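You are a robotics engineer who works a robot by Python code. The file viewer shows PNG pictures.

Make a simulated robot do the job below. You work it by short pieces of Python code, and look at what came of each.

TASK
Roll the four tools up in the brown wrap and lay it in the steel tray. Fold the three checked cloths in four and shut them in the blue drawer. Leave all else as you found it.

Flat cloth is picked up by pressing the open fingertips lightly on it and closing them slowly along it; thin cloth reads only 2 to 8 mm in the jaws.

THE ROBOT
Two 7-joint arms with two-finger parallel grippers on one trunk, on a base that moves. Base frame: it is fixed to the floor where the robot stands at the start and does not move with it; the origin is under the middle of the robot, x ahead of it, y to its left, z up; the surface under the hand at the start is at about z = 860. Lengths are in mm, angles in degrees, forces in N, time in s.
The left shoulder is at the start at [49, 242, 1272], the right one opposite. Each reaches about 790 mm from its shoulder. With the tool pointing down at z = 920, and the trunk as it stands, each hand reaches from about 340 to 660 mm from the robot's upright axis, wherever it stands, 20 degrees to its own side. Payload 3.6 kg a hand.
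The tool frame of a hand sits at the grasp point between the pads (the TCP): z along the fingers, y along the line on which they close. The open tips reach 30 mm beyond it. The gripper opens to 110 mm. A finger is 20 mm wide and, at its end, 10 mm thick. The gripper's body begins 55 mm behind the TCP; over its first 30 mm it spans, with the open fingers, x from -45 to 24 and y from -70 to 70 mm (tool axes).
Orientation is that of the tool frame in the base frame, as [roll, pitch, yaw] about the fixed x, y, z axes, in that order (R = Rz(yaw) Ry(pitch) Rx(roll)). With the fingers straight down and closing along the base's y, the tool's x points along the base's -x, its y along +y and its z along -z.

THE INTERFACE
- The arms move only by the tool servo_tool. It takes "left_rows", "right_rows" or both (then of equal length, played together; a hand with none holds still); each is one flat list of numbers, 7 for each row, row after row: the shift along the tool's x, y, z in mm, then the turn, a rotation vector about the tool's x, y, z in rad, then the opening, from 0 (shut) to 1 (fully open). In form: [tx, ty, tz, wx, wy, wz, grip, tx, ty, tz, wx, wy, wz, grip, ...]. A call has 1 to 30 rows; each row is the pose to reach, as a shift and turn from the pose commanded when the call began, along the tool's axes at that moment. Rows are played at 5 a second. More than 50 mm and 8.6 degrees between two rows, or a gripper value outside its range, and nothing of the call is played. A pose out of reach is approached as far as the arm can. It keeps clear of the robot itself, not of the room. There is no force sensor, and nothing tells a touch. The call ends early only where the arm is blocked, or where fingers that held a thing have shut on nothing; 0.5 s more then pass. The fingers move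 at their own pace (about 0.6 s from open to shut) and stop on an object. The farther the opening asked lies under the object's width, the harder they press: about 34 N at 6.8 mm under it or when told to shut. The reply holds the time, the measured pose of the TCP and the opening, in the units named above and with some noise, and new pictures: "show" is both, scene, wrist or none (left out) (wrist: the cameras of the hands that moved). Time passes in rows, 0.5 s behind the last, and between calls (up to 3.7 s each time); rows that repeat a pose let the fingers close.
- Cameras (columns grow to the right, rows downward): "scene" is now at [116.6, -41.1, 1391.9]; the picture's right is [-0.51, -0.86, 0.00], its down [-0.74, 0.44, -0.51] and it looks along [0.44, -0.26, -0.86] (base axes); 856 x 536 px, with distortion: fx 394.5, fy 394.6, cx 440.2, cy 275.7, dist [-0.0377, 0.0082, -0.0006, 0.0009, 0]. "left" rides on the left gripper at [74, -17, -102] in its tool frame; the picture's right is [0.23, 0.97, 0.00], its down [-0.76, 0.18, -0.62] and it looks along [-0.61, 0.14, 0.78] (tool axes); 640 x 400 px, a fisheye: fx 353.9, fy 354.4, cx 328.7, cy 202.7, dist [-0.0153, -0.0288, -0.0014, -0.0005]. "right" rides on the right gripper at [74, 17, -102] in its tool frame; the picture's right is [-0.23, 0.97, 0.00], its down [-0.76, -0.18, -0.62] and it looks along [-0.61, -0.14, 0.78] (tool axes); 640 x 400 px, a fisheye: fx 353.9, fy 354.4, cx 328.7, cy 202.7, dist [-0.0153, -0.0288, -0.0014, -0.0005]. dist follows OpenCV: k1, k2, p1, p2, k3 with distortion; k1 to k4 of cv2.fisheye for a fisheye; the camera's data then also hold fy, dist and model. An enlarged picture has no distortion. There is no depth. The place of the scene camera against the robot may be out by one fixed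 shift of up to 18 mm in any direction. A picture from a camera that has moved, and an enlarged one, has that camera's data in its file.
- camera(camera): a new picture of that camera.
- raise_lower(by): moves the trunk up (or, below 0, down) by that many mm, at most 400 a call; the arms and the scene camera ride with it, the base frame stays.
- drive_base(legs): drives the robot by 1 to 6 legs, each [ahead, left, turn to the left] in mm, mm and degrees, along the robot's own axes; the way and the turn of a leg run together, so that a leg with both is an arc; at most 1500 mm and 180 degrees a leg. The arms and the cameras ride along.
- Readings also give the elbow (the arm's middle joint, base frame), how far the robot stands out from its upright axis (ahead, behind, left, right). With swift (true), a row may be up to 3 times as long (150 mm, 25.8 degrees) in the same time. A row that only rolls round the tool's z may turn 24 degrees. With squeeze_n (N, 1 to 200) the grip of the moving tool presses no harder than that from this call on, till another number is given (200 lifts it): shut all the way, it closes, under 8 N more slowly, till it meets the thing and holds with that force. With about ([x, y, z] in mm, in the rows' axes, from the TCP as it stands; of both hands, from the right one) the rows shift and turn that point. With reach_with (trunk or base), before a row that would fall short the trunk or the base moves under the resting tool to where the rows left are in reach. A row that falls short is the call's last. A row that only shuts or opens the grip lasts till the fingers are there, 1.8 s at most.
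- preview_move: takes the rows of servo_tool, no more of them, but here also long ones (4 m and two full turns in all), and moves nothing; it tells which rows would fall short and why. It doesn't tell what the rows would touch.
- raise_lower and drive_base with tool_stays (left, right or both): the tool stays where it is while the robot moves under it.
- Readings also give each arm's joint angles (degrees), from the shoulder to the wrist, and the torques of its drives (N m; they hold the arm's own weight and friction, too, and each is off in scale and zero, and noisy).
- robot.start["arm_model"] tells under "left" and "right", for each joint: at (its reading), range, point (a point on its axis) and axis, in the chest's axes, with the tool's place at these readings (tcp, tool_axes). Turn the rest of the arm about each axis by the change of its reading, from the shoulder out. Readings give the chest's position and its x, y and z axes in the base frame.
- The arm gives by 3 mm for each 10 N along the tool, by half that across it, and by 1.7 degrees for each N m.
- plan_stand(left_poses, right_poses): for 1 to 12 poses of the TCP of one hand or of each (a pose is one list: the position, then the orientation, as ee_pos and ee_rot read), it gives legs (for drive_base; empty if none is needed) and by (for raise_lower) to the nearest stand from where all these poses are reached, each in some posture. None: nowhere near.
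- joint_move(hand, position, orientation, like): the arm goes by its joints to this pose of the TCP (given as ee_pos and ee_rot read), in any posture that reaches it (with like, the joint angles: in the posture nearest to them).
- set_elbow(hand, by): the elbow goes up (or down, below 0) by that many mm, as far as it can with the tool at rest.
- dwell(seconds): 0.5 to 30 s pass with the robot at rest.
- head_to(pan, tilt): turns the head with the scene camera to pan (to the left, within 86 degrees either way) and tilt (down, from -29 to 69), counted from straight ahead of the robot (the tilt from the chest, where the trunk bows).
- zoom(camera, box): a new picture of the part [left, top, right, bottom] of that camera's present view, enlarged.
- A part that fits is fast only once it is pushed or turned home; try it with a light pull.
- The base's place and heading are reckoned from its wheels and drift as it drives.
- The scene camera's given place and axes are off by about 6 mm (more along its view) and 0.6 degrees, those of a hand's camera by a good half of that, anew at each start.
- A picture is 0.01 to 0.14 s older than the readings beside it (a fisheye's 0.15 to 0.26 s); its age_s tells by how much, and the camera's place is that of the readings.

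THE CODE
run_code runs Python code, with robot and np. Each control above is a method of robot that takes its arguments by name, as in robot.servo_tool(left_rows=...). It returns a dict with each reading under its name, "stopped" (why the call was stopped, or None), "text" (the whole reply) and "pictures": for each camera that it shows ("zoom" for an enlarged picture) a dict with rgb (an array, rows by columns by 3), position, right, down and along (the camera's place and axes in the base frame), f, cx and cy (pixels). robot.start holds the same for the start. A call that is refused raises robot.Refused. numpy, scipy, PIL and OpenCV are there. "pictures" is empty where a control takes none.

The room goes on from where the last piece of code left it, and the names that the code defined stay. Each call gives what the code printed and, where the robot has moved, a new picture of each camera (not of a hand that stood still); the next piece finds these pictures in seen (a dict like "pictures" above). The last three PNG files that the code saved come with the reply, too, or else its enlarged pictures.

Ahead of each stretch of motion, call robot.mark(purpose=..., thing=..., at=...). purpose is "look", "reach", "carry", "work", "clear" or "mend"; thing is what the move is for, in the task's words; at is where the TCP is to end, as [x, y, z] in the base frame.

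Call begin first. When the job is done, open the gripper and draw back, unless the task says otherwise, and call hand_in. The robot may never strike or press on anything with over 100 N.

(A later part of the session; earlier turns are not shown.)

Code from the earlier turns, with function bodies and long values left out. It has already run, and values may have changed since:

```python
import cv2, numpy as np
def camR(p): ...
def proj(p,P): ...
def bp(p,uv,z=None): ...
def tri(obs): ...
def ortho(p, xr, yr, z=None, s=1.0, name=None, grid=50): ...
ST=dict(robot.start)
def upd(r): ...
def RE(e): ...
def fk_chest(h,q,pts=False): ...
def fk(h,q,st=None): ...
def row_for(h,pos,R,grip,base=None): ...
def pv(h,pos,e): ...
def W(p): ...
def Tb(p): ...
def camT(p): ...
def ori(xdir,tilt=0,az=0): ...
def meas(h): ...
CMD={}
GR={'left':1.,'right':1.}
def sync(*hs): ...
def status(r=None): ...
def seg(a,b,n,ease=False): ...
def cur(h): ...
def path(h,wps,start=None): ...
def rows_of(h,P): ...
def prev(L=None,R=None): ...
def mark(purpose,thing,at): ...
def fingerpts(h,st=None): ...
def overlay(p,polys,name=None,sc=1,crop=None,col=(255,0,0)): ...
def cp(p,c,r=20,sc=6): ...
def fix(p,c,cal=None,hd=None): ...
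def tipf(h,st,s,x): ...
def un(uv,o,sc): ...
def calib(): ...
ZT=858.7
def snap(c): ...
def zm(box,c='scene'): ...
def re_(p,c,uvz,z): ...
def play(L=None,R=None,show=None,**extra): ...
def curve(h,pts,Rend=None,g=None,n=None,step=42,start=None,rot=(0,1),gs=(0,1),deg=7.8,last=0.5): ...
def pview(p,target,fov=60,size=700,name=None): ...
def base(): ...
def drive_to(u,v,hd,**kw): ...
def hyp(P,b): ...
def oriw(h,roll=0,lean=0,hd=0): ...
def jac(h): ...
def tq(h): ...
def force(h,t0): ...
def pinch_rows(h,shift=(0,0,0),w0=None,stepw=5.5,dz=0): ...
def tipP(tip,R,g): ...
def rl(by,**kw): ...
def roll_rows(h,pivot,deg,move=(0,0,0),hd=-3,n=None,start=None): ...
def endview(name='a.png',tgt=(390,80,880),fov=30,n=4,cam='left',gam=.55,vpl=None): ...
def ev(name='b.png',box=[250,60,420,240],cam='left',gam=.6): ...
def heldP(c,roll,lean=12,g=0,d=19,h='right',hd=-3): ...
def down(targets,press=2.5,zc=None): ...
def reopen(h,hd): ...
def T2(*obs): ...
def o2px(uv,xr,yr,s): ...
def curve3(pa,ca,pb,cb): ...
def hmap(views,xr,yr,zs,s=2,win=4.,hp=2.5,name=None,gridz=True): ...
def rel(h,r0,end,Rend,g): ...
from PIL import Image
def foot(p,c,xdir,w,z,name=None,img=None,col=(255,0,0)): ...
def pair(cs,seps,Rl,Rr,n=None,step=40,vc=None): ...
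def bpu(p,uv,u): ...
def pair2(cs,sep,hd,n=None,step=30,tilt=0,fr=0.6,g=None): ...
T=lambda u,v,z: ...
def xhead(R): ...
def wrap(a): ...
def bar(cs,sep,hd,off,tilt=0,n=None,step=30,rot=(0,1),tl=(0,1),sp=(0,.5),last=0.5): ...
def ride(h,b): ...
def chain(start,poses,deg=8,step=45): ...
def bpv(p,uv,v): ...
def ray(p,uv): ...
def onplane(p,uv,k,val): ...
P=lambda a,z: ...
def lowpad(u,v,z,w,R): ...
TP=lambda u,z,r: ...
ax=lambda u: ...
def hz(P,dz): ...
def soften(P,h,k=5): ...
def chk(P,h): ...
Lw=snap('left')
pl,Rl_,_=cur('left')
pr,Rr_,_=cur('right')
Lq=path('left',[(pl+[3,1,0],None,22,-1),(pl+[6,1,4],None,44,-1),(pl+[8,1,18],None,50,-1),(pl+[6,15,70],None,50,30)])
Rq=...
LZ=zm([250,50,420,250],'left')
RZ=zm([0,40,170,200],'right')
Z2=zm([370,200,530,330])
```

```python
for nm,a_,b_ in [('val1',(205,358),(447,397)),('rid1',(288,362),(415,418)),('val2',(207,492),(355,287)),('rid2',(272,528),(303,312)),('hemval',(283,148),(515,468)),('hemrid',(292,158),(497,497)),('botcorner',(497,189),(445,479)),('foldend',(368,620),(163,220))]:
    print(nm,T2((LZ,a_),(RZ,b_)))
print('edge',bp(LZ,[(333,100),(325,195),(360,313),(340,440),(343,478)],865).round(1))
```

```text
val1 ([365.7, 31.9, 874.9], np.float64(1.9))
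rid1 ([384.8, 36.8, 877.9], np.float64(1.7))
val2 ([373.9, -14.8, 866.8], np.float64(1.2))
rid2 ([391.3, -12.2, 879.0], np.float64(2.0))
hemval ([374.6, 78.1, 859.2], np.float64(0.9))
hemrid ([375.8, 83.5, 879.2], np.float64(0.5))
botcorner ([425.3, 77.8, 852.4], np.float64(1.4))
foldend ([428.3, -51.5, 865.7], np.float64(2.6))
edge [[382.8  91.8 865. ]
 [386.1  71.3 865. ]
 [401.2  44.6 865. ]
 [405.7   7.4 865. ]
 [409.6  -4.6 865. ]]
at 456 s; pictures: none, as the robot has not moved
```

```python
mark('mend','purple checked cloth',(376,50,894))
Lq=curve('left',[(376,54,935),(376,50,905)],ori(90),g=26,step=28,gs=(0,.6))
Lq+=path('left',[((376.5,50,897),None,26,-1),((377,50,893.8),None,26,-2)],start=Lq[-1])
Rq=curve('right',[(190,-200,1010)],ori(-90),g=50,step=42)
n=max(len(Lq),len(Rq));Lq=[Lq[0]]*(n-len(Lq))+Lq if 0 else Lq
chk(Lq,'left');chk(Rq,'right')
if prev(Lq,Rq):
    play(Lq,Rq);print(meas('left')[0],meas('left')[0]-CMD['left'][0],ST['left_grip_width'])
    LZ=zm([200,30,470,215],'left');Image.fromarray(LZ['rgb']).save('lz.png')
    Z2=zm([370,180,530,310]);Image.fromarray(Z2['rgb']).save('z2.png')
```

```text
left max step 22.8 0.0
right max step 41.2 0.0
preview(8 rows): every row is in reach
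[376.7  50.2 894.6] [-0.3  0.2  0.8] 26.0
at 459 s; pictures: scene, right, left, lz.png, z2.png
```

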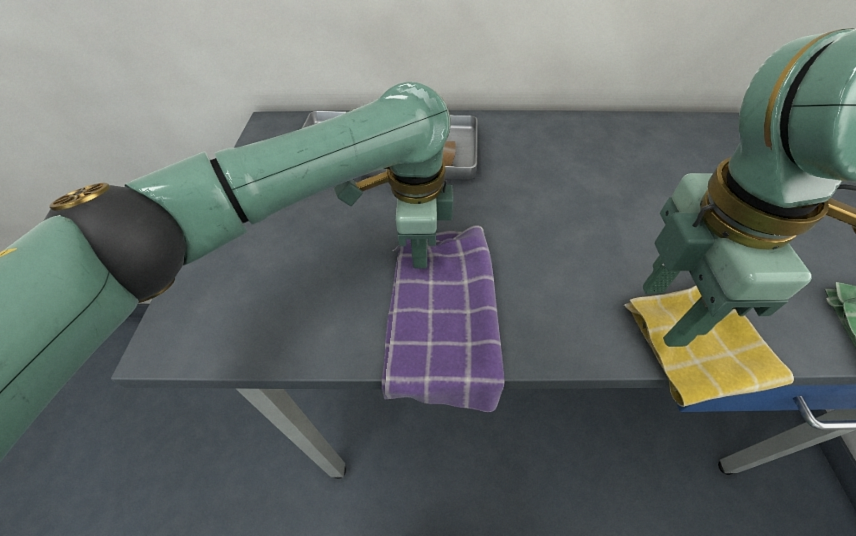

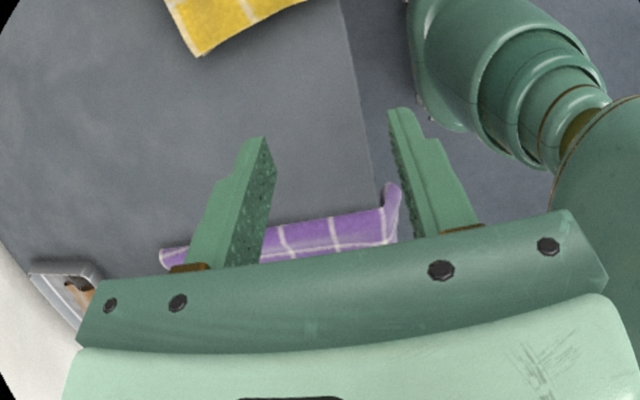

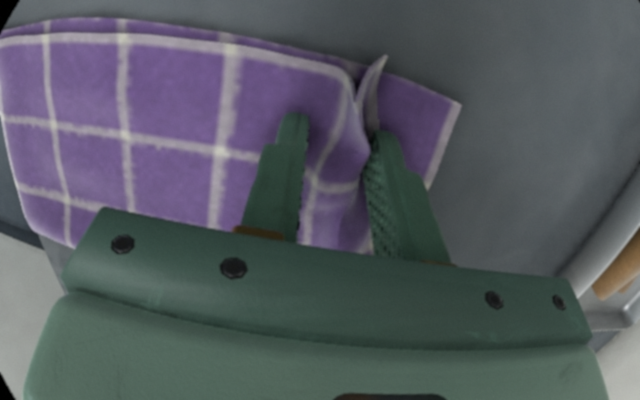

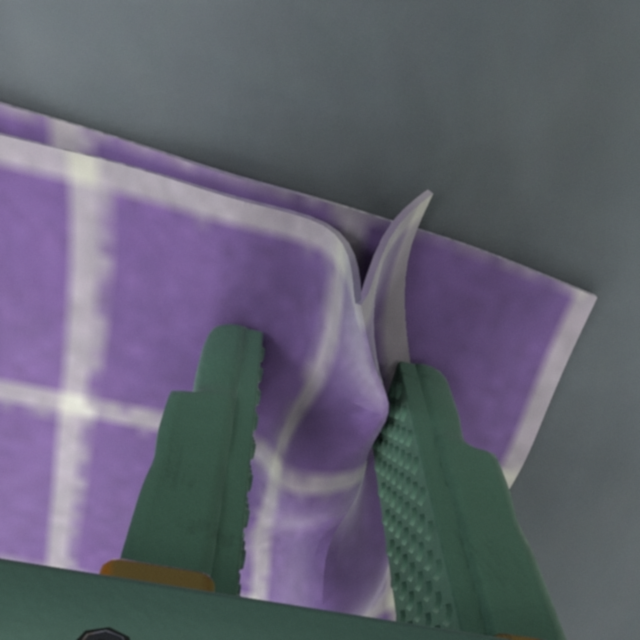

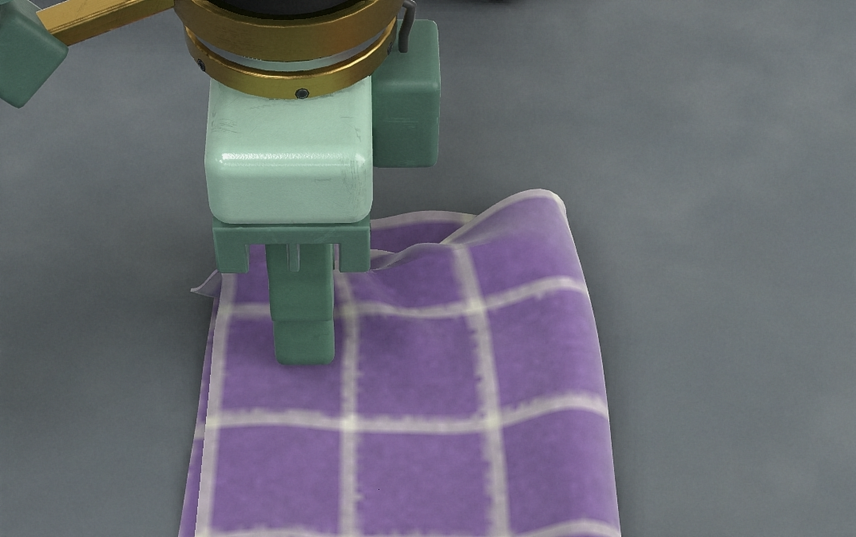

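```python
mark('mend','purple checked cloth',(392,50,894))
Lq=[(np.array([377+(w-26)/2,50,893.4]),ori(90),w/110) for w in (31,37,43,49,55,58,58)]
play(Lq,None);print(meas('left')[0],ST['left_grip_width'])
LZ=zm([200,30,470,215],'left');Image.fromarray(LZ['rgb']).save('lz.png')
Z2=zm([370,180,530,310]);Image.fromarray(Z2['rgb']).save('z2.png')
```

```text
[392.6  50.4 894.2] 58.0
at 460 s; pictures: scene, left, lz.png, z2.png
```

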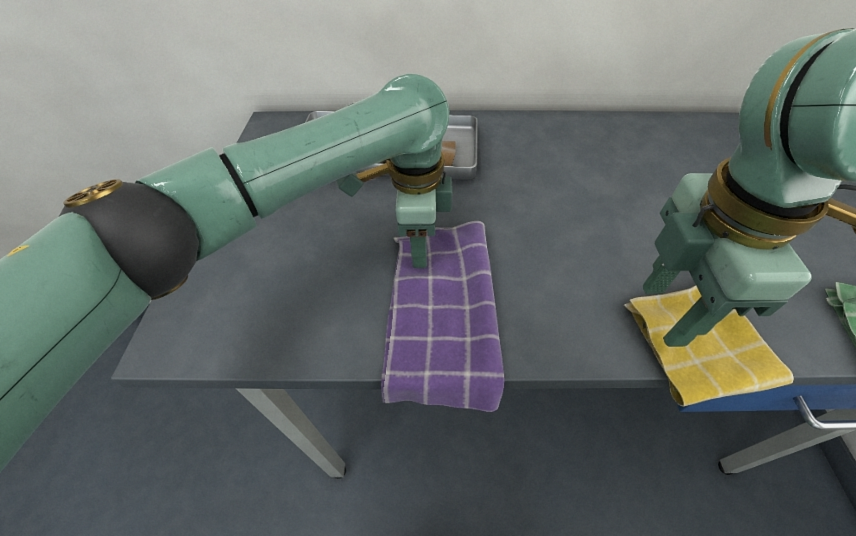

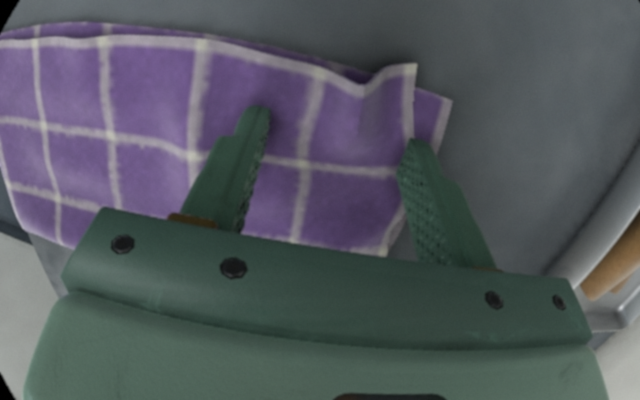

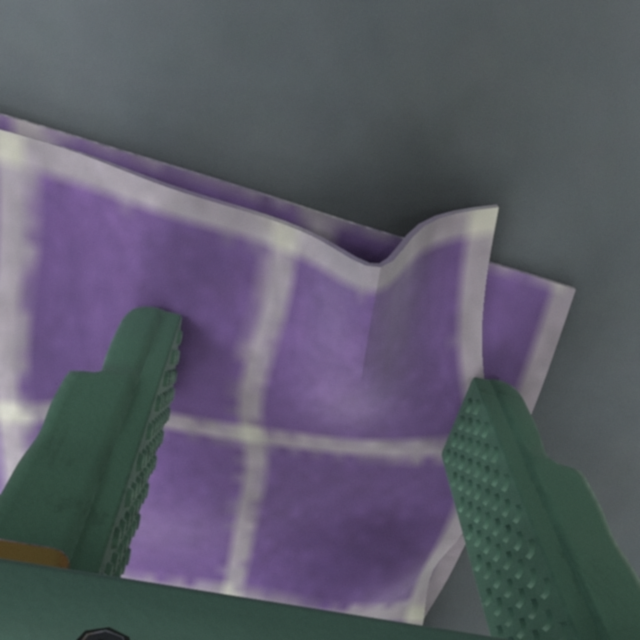

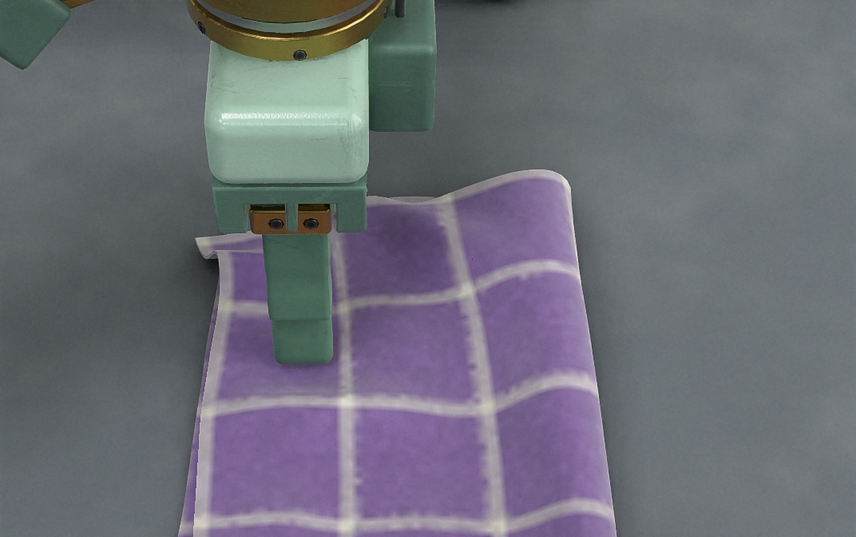

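```python
mark('clear','purple checked cloth',(385,70,975))
Lq=curve('left',[(393,50,915),(385,70,975)],ori(90),g=62,step=30)
play(Lq,None)
LZ=zm([60,0,560,260],'left');Image.fromarray(LZ['rgb']).save('lz.png')
b1=(-322,-155,0)
mark('reach','purple checked cloth',ride('left',b1)[0])
drive_to(*b1);status()
S=snap('scene')
uv=proj(S,np.array([[290,15,ZT]]))[0];print(uv)
Z2=zm([uv[0]-130,uv[1]-90,uv[0]+130,uv[1]+90]);Image.fromarray(Z2['rgb']).save('z2.png')
```

```text
left tcp [240.  -92.8 974.2] d [0. 0. 0.] x [-0.02, 1.0, -0.0] z [0.0, -0.0, -1.0] grip 61.0 
   q [89.9, 12.9, -77.0, 71.9, 119.1, -120.2, 9.0] tq [15.66, 1.24, 6.49, 0.56, -0.23, -0.11, 0.13] elb [  58.2  131.6 1133. ]
right tcp [  49.5 -366.8 1010.2] d [0. 0. 0.] x [0.02, -1.0, 0.0] z [-0.0, -0.0, -1.0] grip 50.5 
   q [123.2, 54.5, -112.1, 132.0, 127.9, -95.0, 12.0] tq [11.71, -1.76, 6.33, -2.6, 0.18, -0.16, 0.11] elb [ -55.8 -632.7 1249. ]
base [-326.6 -152.9] 0.1 chest [-266.4 -153.6 1178.3] bow 9.0 t 463.8 out [620.0, 330.0, 360.0, 550.0] stopped None
[340.6 229.7]
at 464 s; pictures: scene, right, left, lz.png, z2.png
```

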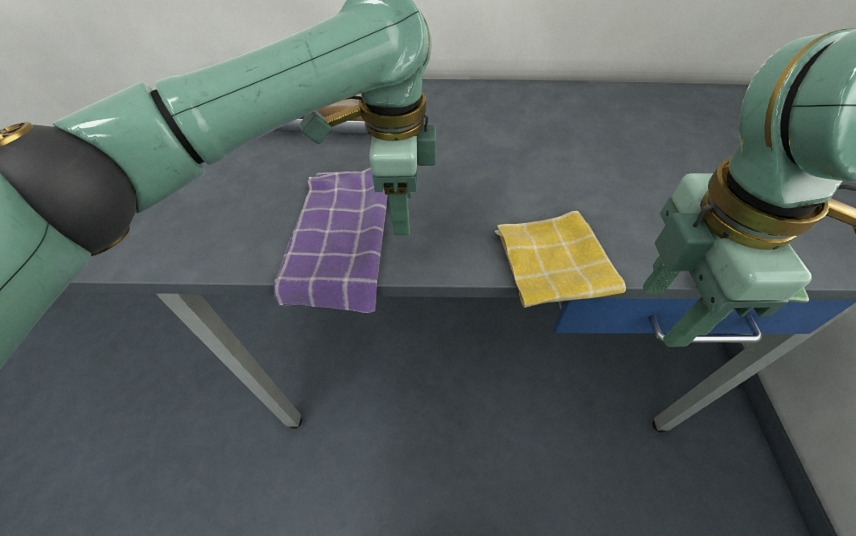

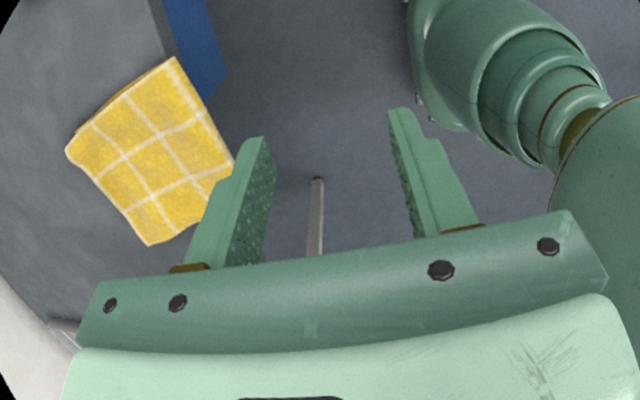

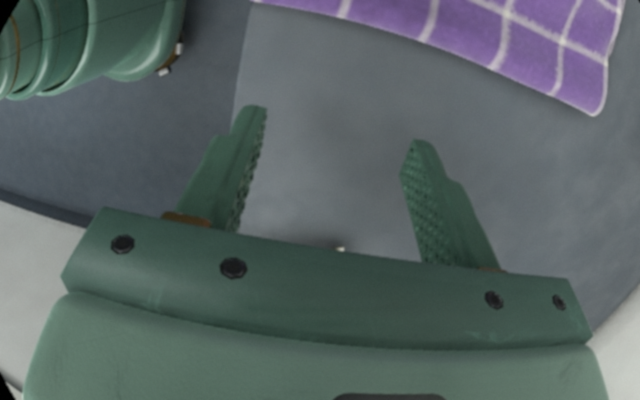

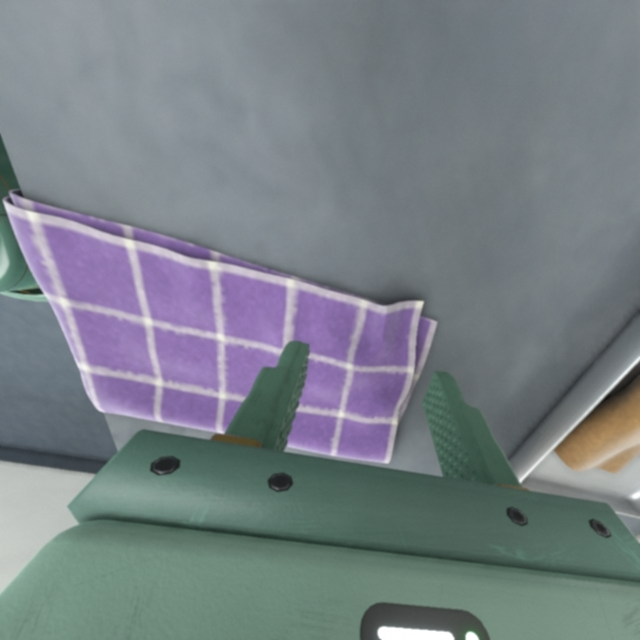

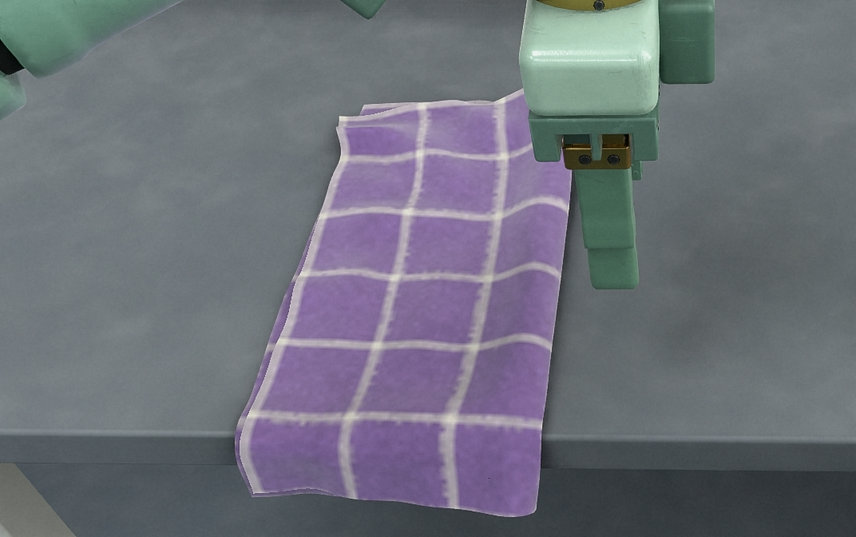

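```python
print('edge',bp(Z2,[(20,431),(230,433),(560,436),(850,440)]).round(1))
print('row5',bp(Z2,[(247,415),(350,416),(450,420),(542,425)],ZT+5).round(1))
print('row3',bp(Z2,[(297,273),(395,277),(487,277),(559,276)],ZT+5).round(1))
print('far',bp(Z2,[(362,105),(420,102),(500,100)],ZT+4).round(1))
for z in (850,840,830): print(z,bp(Z2,[(252,495),(353,497),(452,507),(533,514)],z).round(0).tolist())
ortho(Z2,(110,480),(-110,140),z=ZT+4,s=2.2,name='o.png');
```

```text
edge [[ 182.   201.2  858.7]
 [ 180.7   98.4  858.7]
 [ 178.7  -63.1  858.7]
 [ 176.1 -204.7  858.7]]
row5 [[187.9  90.3 863.7]
 [187.2  39.8 863.7]
 [184.7  -9.4 863.7]
 [181.6 -54.6 863.7]]
row3 [[284.4  87.4 863.7]
 [281.4  34.  863.7]
 [281.4 -15.6 863.7]
 [282.1 -54.3 863.7]]
far [[429.5  80.  862.7]
 [432.5  44.7 862.7]
 [434.5  -4.6 862.7]]
850 [[150.0, 83.0, 850.0], [149.0, 34.0, 850.0], [143.0, -14.0, 850.0], [139.0, -53.0, 850.0]]
840 [[157.0, 88.0, 840.0], [156.0, 38.0, 840.0], [150.0, -11.0, 840.0], [146.0, -51.0, 840.0]]
830 [[163.0, 93.0, 830.0], [162.0, 42.0, 830.0], [156.0, -8.0, 830.0], [152.0, -49.0, 830.0]]
at 464 s; pictures: o.png
```

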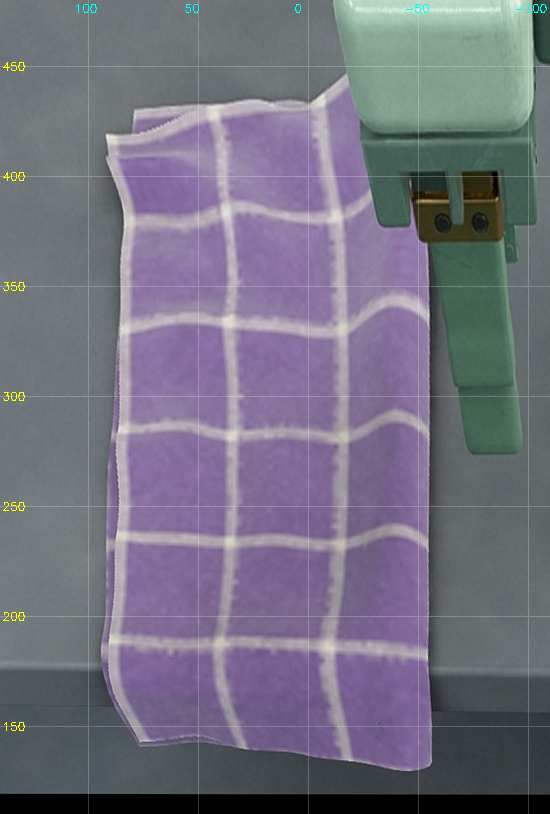

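```python
Rh_=oriw('left',-90,0,0)
pre=lowpad(128,23,812,68,Rh_);print(pre[0])
Lq=curve('left',[(160,-25,960),(100,20,895),pre[0]],Rh_,g=68,step=30,rot=(0,.85))
chk(Lq,'left')
if prev(Lq,None):
    mark('reach','purple checked cloth',pre[0])
    play(Lq,None);status()
    LZ=zm([150,0,500,260],'left');Image.fromarray(LZ['rgb']).save('lz.png')
```

```text
[ 98.  23. 846.]
left max step 21.6 7.5
preview(14 rows): every row is in reach
left tcp [ 97.7  22.3 847. ] d [-0.3 -0.7  1. ] x [0.0, 1.0, -0.0] z [1.0, -0.0, -0.0] grip 67.0 
   q [52.1, 41.9, -111.6, 115.6, -19.9, -115.4, 62.1] tq [6.53, 3.47, 4.18, 3.94, -1.01, -0.93, 0.16] elb [-86.3 276.8 985.9]
right tcp [  49.1 -367.1 1010.4] d [-0.4 -0.3  0.2] x [0.02, -1.0, -0.0] z [-0.0, 0.0, -1.0] grip 50.5 
   q [123.1, 54.5, -112.1, 132.0, 127.9, -95.0, 12.0] tq [10.8, -1.46, 6.28, -2.26, 0.05, -0.03, 0.08] elb [ -55.8 -632.7 1249. ]
base [-326.3 -152.6] 0.1 chest [-267.1 -153.8 1178.7] bow 8.9 t 467.5 out [450.0, 330.0, 500.0, 550.0] stopped None
at 468 s; pictures: scene, left, lz.png
```

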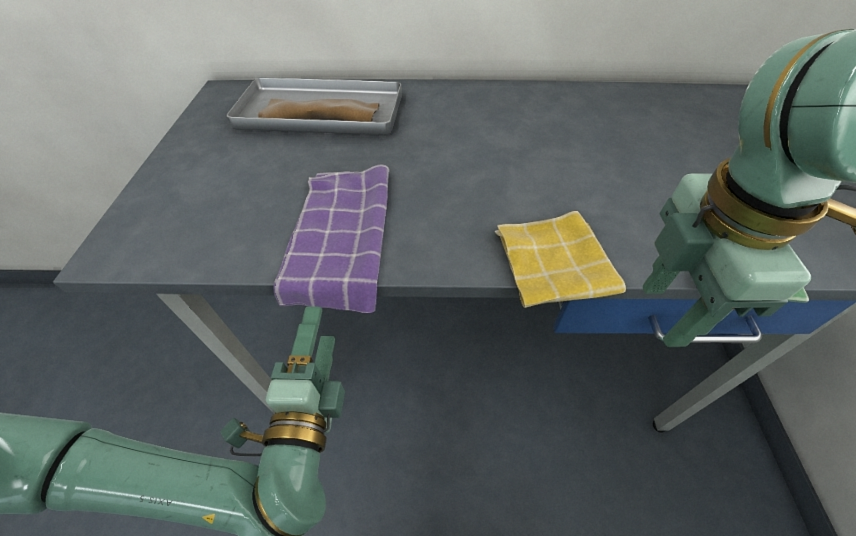

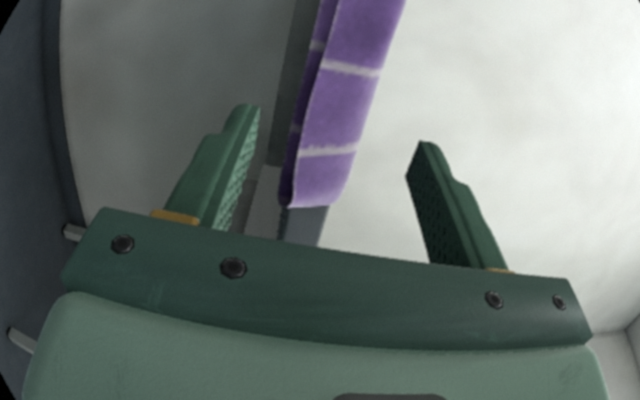

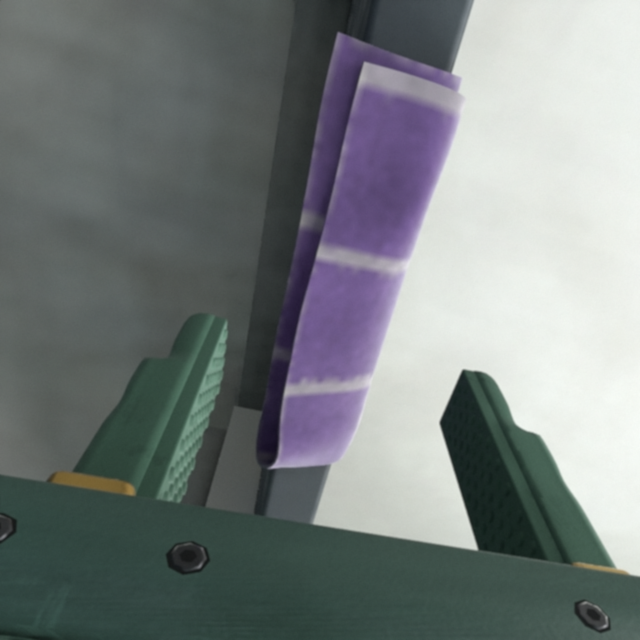

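```python
print(T2((LZ,(318,252)),(Z2,(353,497))),T2((LZ,(285,391)),(Z2,(452,507))),T2((LZ,(364,63)),(Z2,(252,495))))
for uu in (162,168,174): print(uu,'top',onplane(LZ,(318,252),0,uu),onplane(LZ,(285,391),0,uu),'low',onplane(LZ,(302,216),0,uu),onplane(LZ,(274,353),0,uu))
for uu in (180,185,190): print(uu,'table top edge',onplane(LZ,(473,3),0,uu),onplane(LZ,(312,522),0,uu),'bottom',onplane(LZ,(373,10),0,uu),onplane(LZ,(262,505),0,uu))
```

```text
([162.2, 44.3, 832.5], np.float64(3.2)) ([157.7, -5.8, 831.0], np.float64(3.0)) ([161.1, 93.5, 834.4], np.float64(2.7))
162 top [162.   47.3 834. ] [162.   -5.3 832.6] low [162.   56.5 827. ] [162.    9.4 826. ]
168 top [168.   45.6 834.3] [168.   -9.  832.8] low [168.   55.1 827. ] [168.    6.3 825.9]
174 top [174.   43.8 834.5] [174.  -12.6 833. ] low [174.   53.7 827. ] [174.    3.2 825.9]
180 table top edge [180.  114.9 861.9] [180.  -90.7 860.4] bottom [180.  107.5 835.9] [180.  -84.5 833.3]
185 table top edge [185.  115.5 862.8] [185.  -95.8 861.3] bottom [185.  107.8 836.1] [185.  -89.4 833.5]
190 table top edge [190.  116.  863.8] [ 190.  -100.8  862.3] bottom [190.  108.1 836.4] [190.  -94.3 833.7]
at 468 s; pictures: none, as the robot has not moved
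```

```python
mark('reach','purple checked cloth',(146,23,863))
seq=[(150,812,68),(172,814,68),(188,816,66),(189,824,60),(184,830,54),(179.5,836,48),(177,844,39),(175.5,852,28),(175,858,17)]
Lq=[lowpad(u,23,z,w,Rh_) for u,z,w in seq]
chk(Lq,'left')
if prev(Lq,None):
    play(Lq,None);print(meas('left')[0],meas('left')[0]-CMD['left'][0],ST['left_grip_width'])
    LZ=zm([200,0,480,230],'left');Image.fromarray(LZ['rgb']).save('lz.png')
    Z2=zm([uv[0]-110,uv[1]-10,uv[0]+70,uv[1]+120]);Image.fromarray(Z2['rgb']).save('z2.png')
```

```text
left max step 22.1 0.0
preview(9 rows): every row is in reach
NOTE ['stopped in row 9 (left hand): the arm was blocked; the commanded pose is now the measured one']
STOPPED stopped in row 9 (left hand): the arm was blocked; the commanded pose is now the measured one
left tcp [153.3  21.9 850.6] d [  8.3  -1.1 -15.9] x [0.0, 1.0, 0.01] z [1.0, -0.0, -0.05] grip 29.5 
   q [60.0, 40.5, -111.5, 111.9, -14.2, -107.1, 59.8] tq [10.13, 3.08, 5.37, 4.71, -2.13, -1.83, -0.05] elb [ -59.  271. 1007.]
right tcp [  50.  -366.7 1010.2] d [0.4 0.1 0. ] x [0.02, -1.0, -0.0] z [-0.01, 0.0, -1.0] grip 50.5 
   q [123.3, 54.5, -112.1, 132.1, 128.1, -95.1, 12.0] tq [11.03, -1.42, 6.69, -2.09, 0.06, -0.09, 0.02] elb [ -55.8 -632.7 1249. ]
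base [-326.4 -152.6] 0.1 chest [-265.6 -153.7 1178.2] bow 9.0 t 470.2 out [510.0, 330.0, 490.0, 550.0] stopped stopped in row 9 (left hand): the arm was blocked; the commanded pose is now the measured one
Traceback (most recent call last):
  File "code237", line 6, in <module>
    play(Lq,None);print(meas('left')[0],meas('left')[0]-CMD['left'][0],ST['left_grip_width'])
    ~~~~^^^^^^^^^
  File "code16", line 16, in play
    print('STOPPED',r['stopped']);status();raise RuntimeError('stopped')
                                           ^^^^^^^^^^^^^^^^^^^^^^^^^^^^^
RuntimeError: stopped
at 470 s; pictures: scene, left
```

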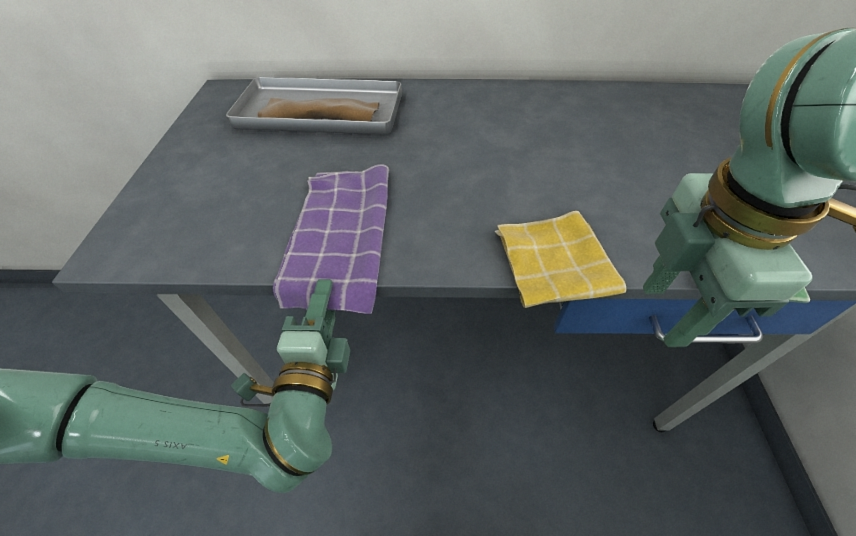

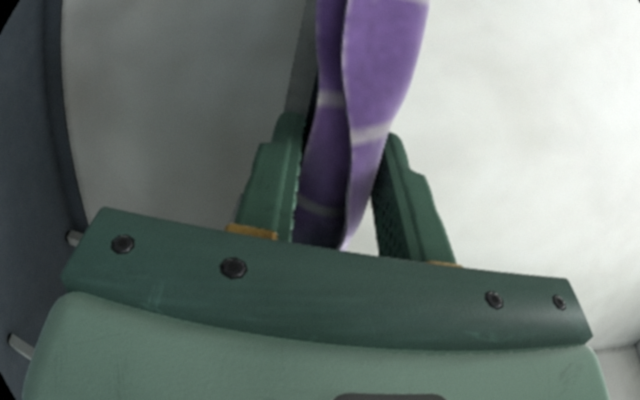

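```python
sync();print(cur('left'),GR)
LZ=zm([220,20,460,240],'left');Image.fromarray(LZ['rgb']).save('lz.png')
Z2=zm([uv[0]-90,uv[1]+20,uv[0]+60,uv[1]+120]);Image.fromarray(Z2['rgb']).save('z2.png')
```

```text
(array([153.3,  21.9, 850.6]), Rotation.from_matrix(array([[ 0.,  0.,  1.],
                            [ 1., -0., -0.],
                            [ 0.,  1., -0.]])), 0.15454545454545454) {'left': 0.15454545454545454, 'right': np.float64(0.45454545454545453)}
at 470 s; pictures: lz.png, z2.png
```

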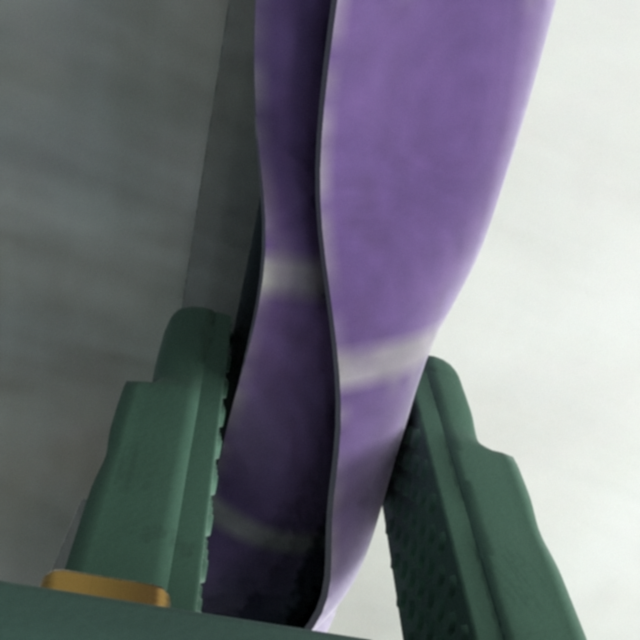

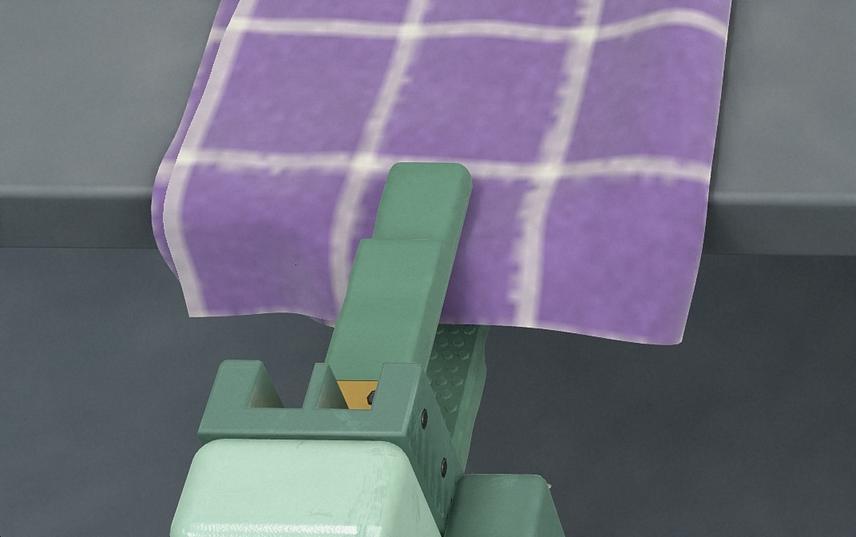

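```python
mark('mend','purple checked cloth',(143,23,864))
p0,R0_,_=cur('left')
Lq=[(p0+[-1,0,0],R0_,42/110),(p0+[-5,0.5,0],Rh_,42/110),lowpad(173,23,830,42,Rh_),lowpad(172,23,838,42,Rh_),lowpad(172,23,848,40,Rh_),lowpad(172,23,855,34,Rh_),lowpad(172,23,857,26,Rh_)]
play(Lq,None);print(meas('left')[0],meas('left')[0]-CMD['left'][0],ST['left_grip_width']);status()
LZ=zm([220,20,460,240],'left');Image.fromarray(LZ['rgb']).save('lz.png')
Z2=zm([uv[0]-90,uv[1]+20,uv[0]+60,uv[1]+120]);Image.fromarray(Z2['rgb']).save('z2.png')
```

```text
[141.9  22.7 871.8] [-0.1 -0.3  1.8] 26.5
left tcp [141.9  22.7 871.8] d [-0.1 -0.3  1.8] x [-0.01, 1.0, -0.0] z [1.0, 0.01, 0.0] grip 26.5 
   q [59.7, 41.9, -111.0, 115.8, -15.0, -111.3, 59.9] tq [7.47, 3.17, 4.46, 3.32, -1.16, -0.74, 0.15] elb [ -62.5  276.8 1007.9]
right tcp [  49.  -367.1 1010.6] d [-1.  -0.4  0.4] x [0.02, -1.0, -0.0] z [-0.0, 0.0, -1.0] grip 50.5 
   q [123.5, 54.5, -112.0, 132.1, 128.3, -95.2, 12.1] tq [10.8, -1.69, 6.5, -2.47, 0.0, -0.04, 0.1] elb [ -55.8 -632.7 1249. ]
base [-326.3 -152.6] 0.1 chest [-266.5 -153.7 1177.2] bow 9.0 t 472.0 out [490.0, 330.0, 500.0, 550.0] stopped None
at 472 s; pictures: scene, left, lz.png, z2.png
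```

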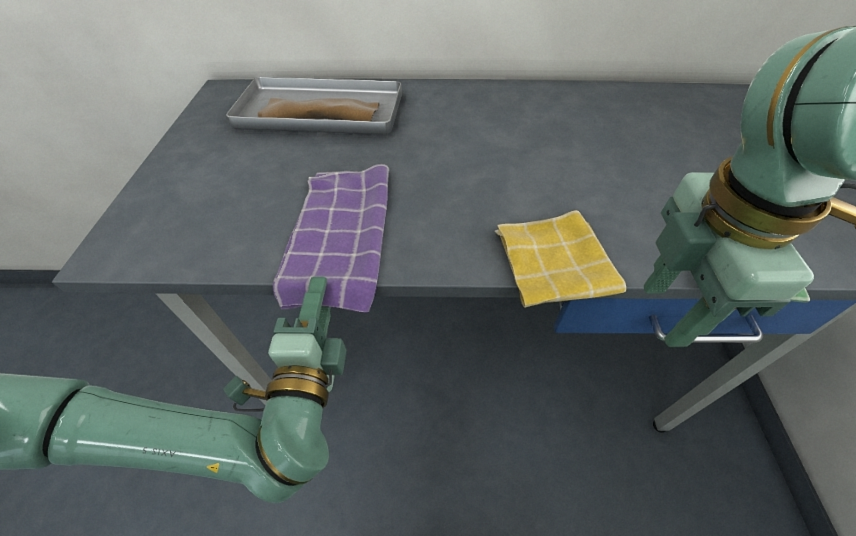

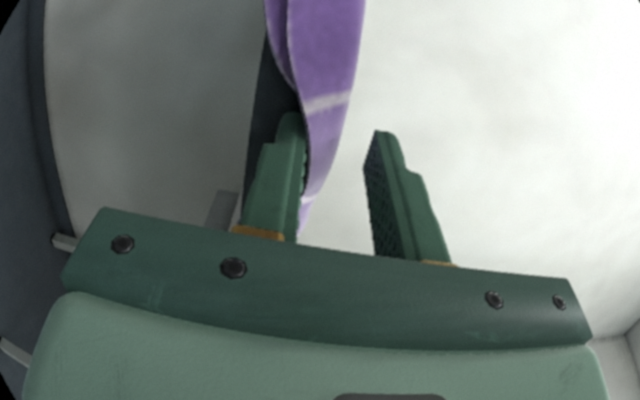

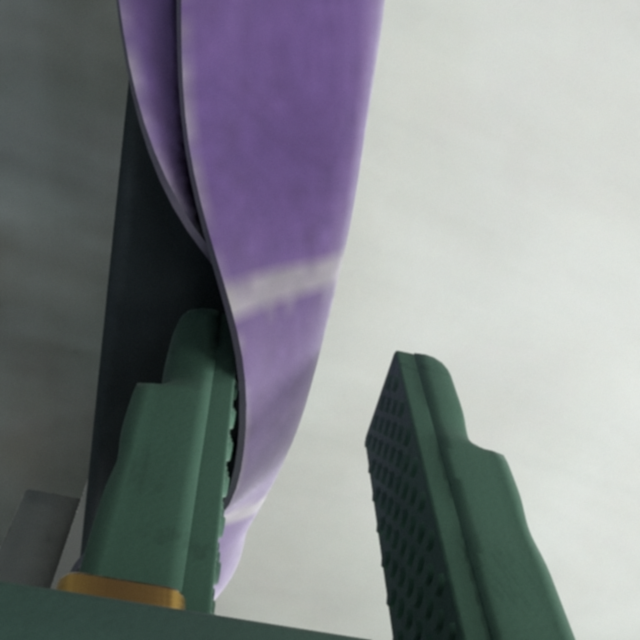

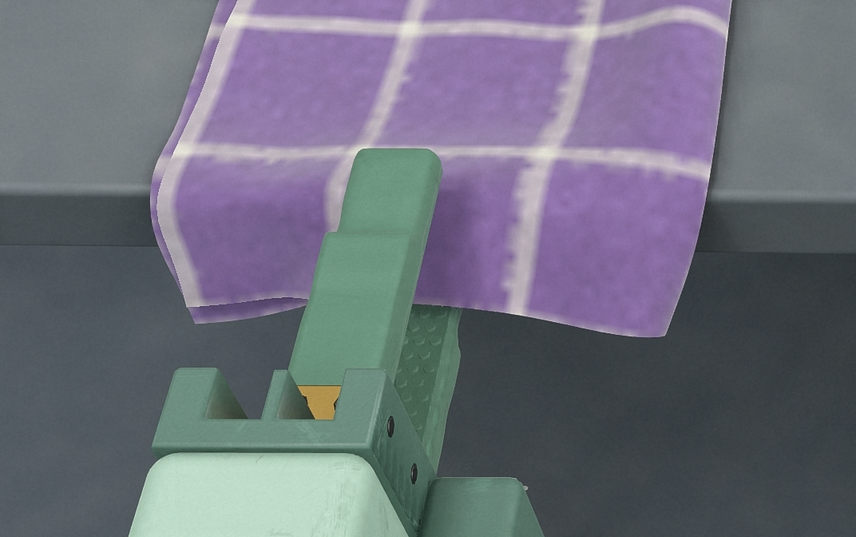

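```python
mark('work','purple checked cloth',(142,23,863))
Lq=[lowpad(172,23,858,15,Rh_),lowpad(171,23,862,0,Rh_),lowpad(171,23,863,0,Rh_),lowpad(171,23,863,0,Rh_)]
play(Lq,None);print(meas('left')[0],meas('left')[0]-CMD['left'][0],ST['left_grip_width'])
LZ=zm([220,20,460,240],'left');Image.fromarray(LZ['rgb']).save('lz.png')
Z2=zm([uv[0]-90,uv[1]+20,uv[0]+60,uv[1]+120]);Image.fromarray(Z2['rgb']).save('z2.png')
print(bp(Z2,[(300,300)],862))
```

```text
[140.8  21.9 864.9] [-0.2 -1.1  1.9] 2.5
[142.4  47.  862. ]
at 473 s; pictures: scene, left, lz.png, z2.png
```

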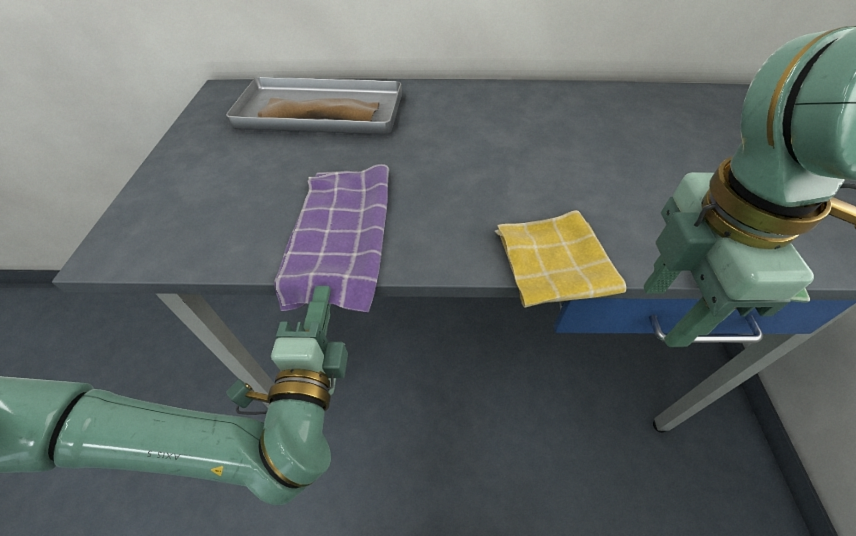

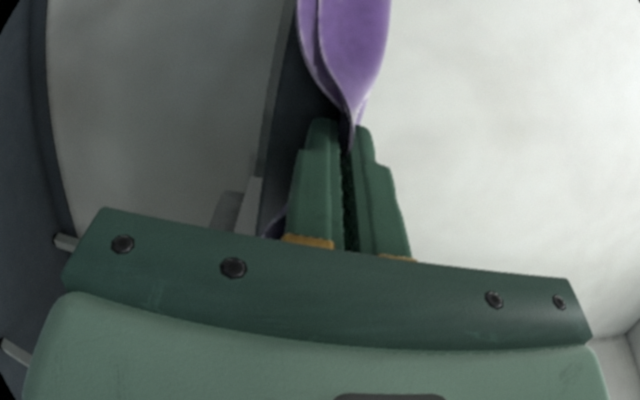

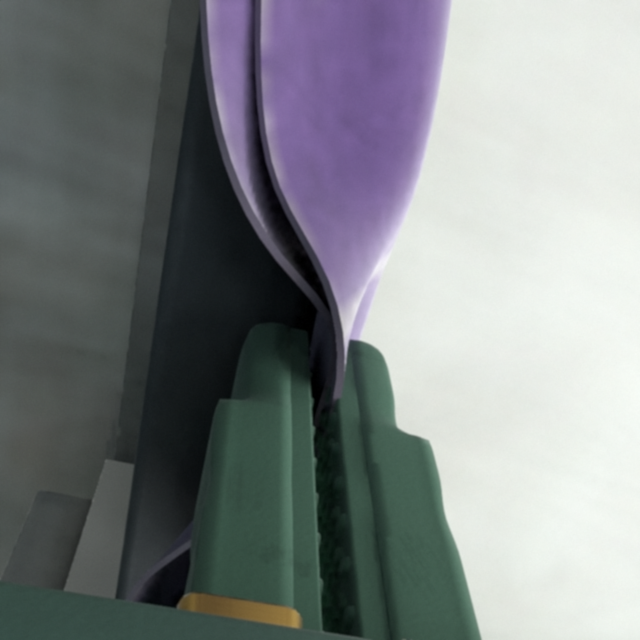

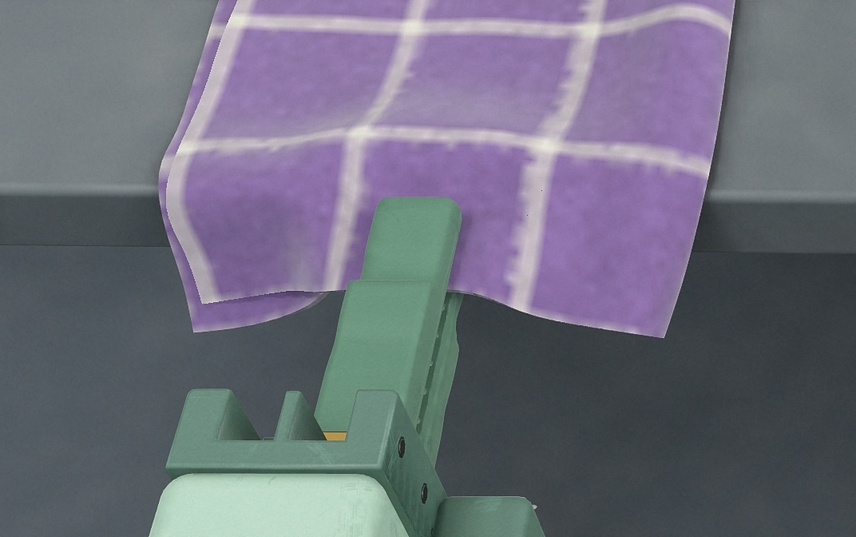

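```python
print('bite',bp(Z2,[(345,292),(462,294)],863).round(1),bp(Z2,(420,198),874).round(1))
def tips(h,lst,hd=0):
    return [tipP((u,v,z),oriw(h,r,0,hd),w/110) for u,v,z,r,w in lst]
key=np.array([(171,863,-90),(168,880,-84),(158,912,-68),(143,945,-50),(129,975,-33),(119,998,-19)])
t=np.linspace(0,5,13)[1:]
Lq=tips('left',[(np.interp(x,range(6),key[:,0]),22,np.interp(x,range(6),key[:,1]),np.interp(x,range(6),key[:,2]),0) for x in t])
chk(Lq,'left')
if prev(Lq,None):
    mark('work','purple checked cloth',Lq[-1][0])
    play(Lq,None);status()
    Z2=zm([uv[0]-130,uv[1]-70,uv[0]+100,uv[1]+100]);Image.fromarray(Z2['rgb']).save('z2.png')
    LZ=zm([100,0,560,280],'left');Image.fromarray(LZ['rgb']).save('lz.png')
```

```text
bite [[144.2  35.5 863. ]
 [143.5   5.2 863. ]] [166.1  17.5 874. ]
left max step 17.8 7.5
preview(12 rows): every row is in reach
left tcp [ 108.    21.  1027.6] d [-1.2 -1.   1.2] x [-0.01, 1.0, -0.01] z [0.33, -0.0, -0.94] grip 2.5 
   q [96.9, 47.9, -80.6, 131.0, 113.3, -115.3, 29.7] tq [10.72, 1.97, 6.13, -0.22, -0.51, -0.23, 0.25] elb [ -19.2  301.1 1171.1]
right tcp [  48.9 -367.2 1010.5] d [-1.  -0.5  0.3] x [0.02, -1.0, 0.0] z [-0.0, -0.0, -1.0] grip 50.5 
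   q [123.4, 54.5, -112.1, 132.1, 128.2, -95.2, 12.1] tq [10.76, -1.02, 6.58, -2.19, 0.04, -0.04, 0.04] elb [ -55.8 -632.7 1249. ]
base [-326.3 -152.6] 0.1 chest [-266.6 -153.7 1177.7] bow 9.0 t 475.9 out [470.0, 330.0, 520.0, 550.0] stopped None
at 476 s; pictures: scene, left, z2.png, lz.png
```

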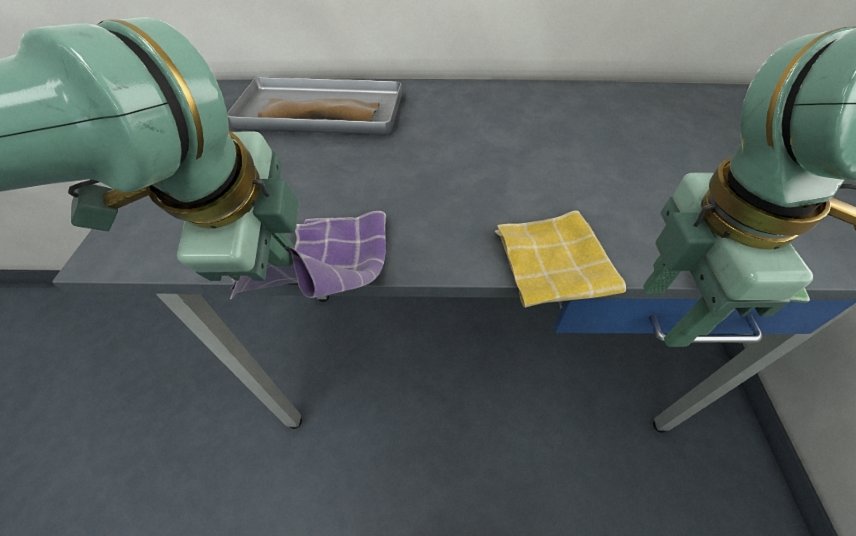

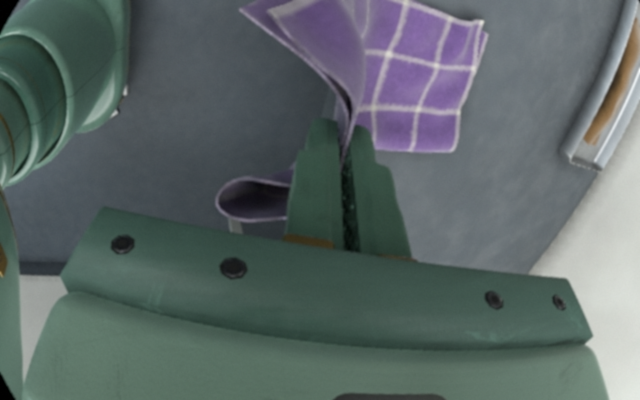

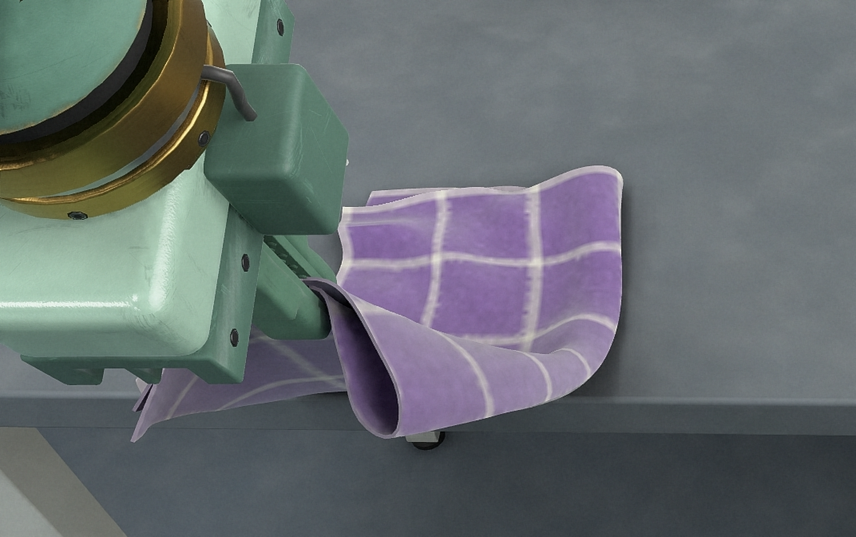

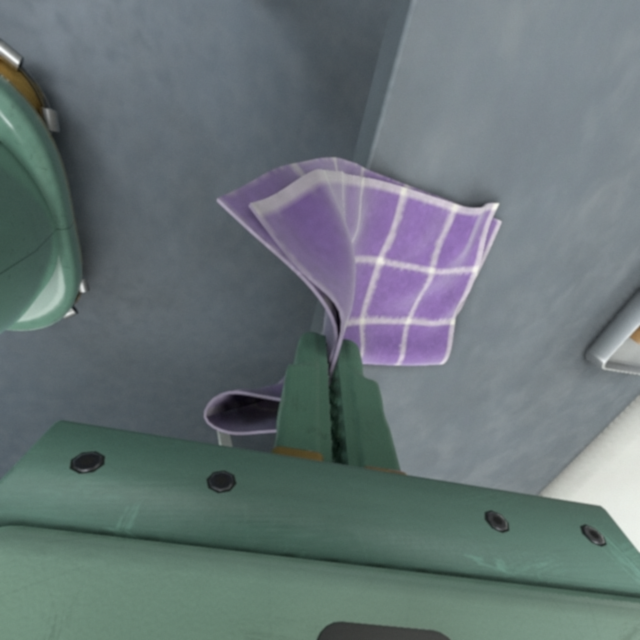

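```python
print('scene',bp(Z2,[(371,191),(441,190),(530,189)],ZT+4).round(1),bp(Z2,(620,180),ZT+10).round(1))
print('left',bp(LZ,[(501,221),(478,271),(455,321),(446,363)],ZT+4).round(1))
print('stripes',bp(LZ,[(434,270),(411,322),(381,261)],ZT+6).round(1))
print('edge',bp(LZ,[(410,5),(368,160)],ZT).round(1))
```

```text
scene [[310.6  74.6 862.7]
 [311.3  38.1 862.7]
 [312.   -8.4 862.7]] [312.4 -56.2 868.7]
left [[315.3  78.3 862.7]
 [317.9  37.3 862.7]
 [321.1 -11.9 862.7]
 [338.7 -61.1 862.7]]
stripes [[267.8  32.5 864.7]
 [267.3 -16.1 864.7]
 [213.7  32.6 864.7]]
edge [[182.8 161.9 858.7]
 [182.3  92.  858.7]]
at 476 s; pictures: none, as the robot has not moved
```

```python
key=[(108,1004,-21),(97,1010,-22),(97,1011,-21),(112,1012,-17),(135,1009,-12),(158,1001,-7),(180,988,-2),(200,970,3),(218,950,7),(234,930,11),(246,912,14),(254,900,16)]
Lq=tips('left',[(u,21,z,r,0) for u,z,r in key])
chk(Lq,'left')
if prev(Lq,None):
    mark('work','purple checked cloth',Lq[-1][0])
    play(Lq,None);status()
    Z2=zm([uv[0]-110,uv[1]-50,uv[0]+90,uv[1]+100]);Image.fromarray(Z2['rgb']).save('z2.png')
    LZ=zm([100,0,560,280],'left');Image.fromarray(LZ['rgb']).save('lz.png')
```

```text
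left max step 28.9 5.0
preview(12 rows): every row is in reach
left tcp [260.9  20.5 931.5] d [-1.3 -0.5  2.7] x [-0.0, 1.0, 0.0] z [-0.27, 0.0, -0.96] grip 2.5 
   q [89.8, 17.0, -82.6, 50.8, 133.3, -126.2, -11.5] tq [16.32, 1.91, 5.04, 0.7, -0.26, -0.15, 0.21] elb [  54.6  153.1 1130. ]
right tcp [  48.9 -367.2 1010.6] d [-1.  -0.5  0.4] x [0.02, -1.0, 0.0] z [-0.0, -0.0, -1.0] grip 50.5 
   q [123.4, 54.5, -112.1, 132.1, 128.2, -95.2, 12.1] tq [10.29, -1.24, 6.71, -2.47, 0.03, 0.05, 0.04] elb [ -55.8 -632.7 1249. ]
base [-326.3 -152.6] 0.1 chest [-266.6 -153.7 1177.7] bow 9.0 t 479.1 out [690.0, 330.0, 370.0, 550.0] stopped None
at 479 s; pictures: scene, left, z2.png, lz.png
```

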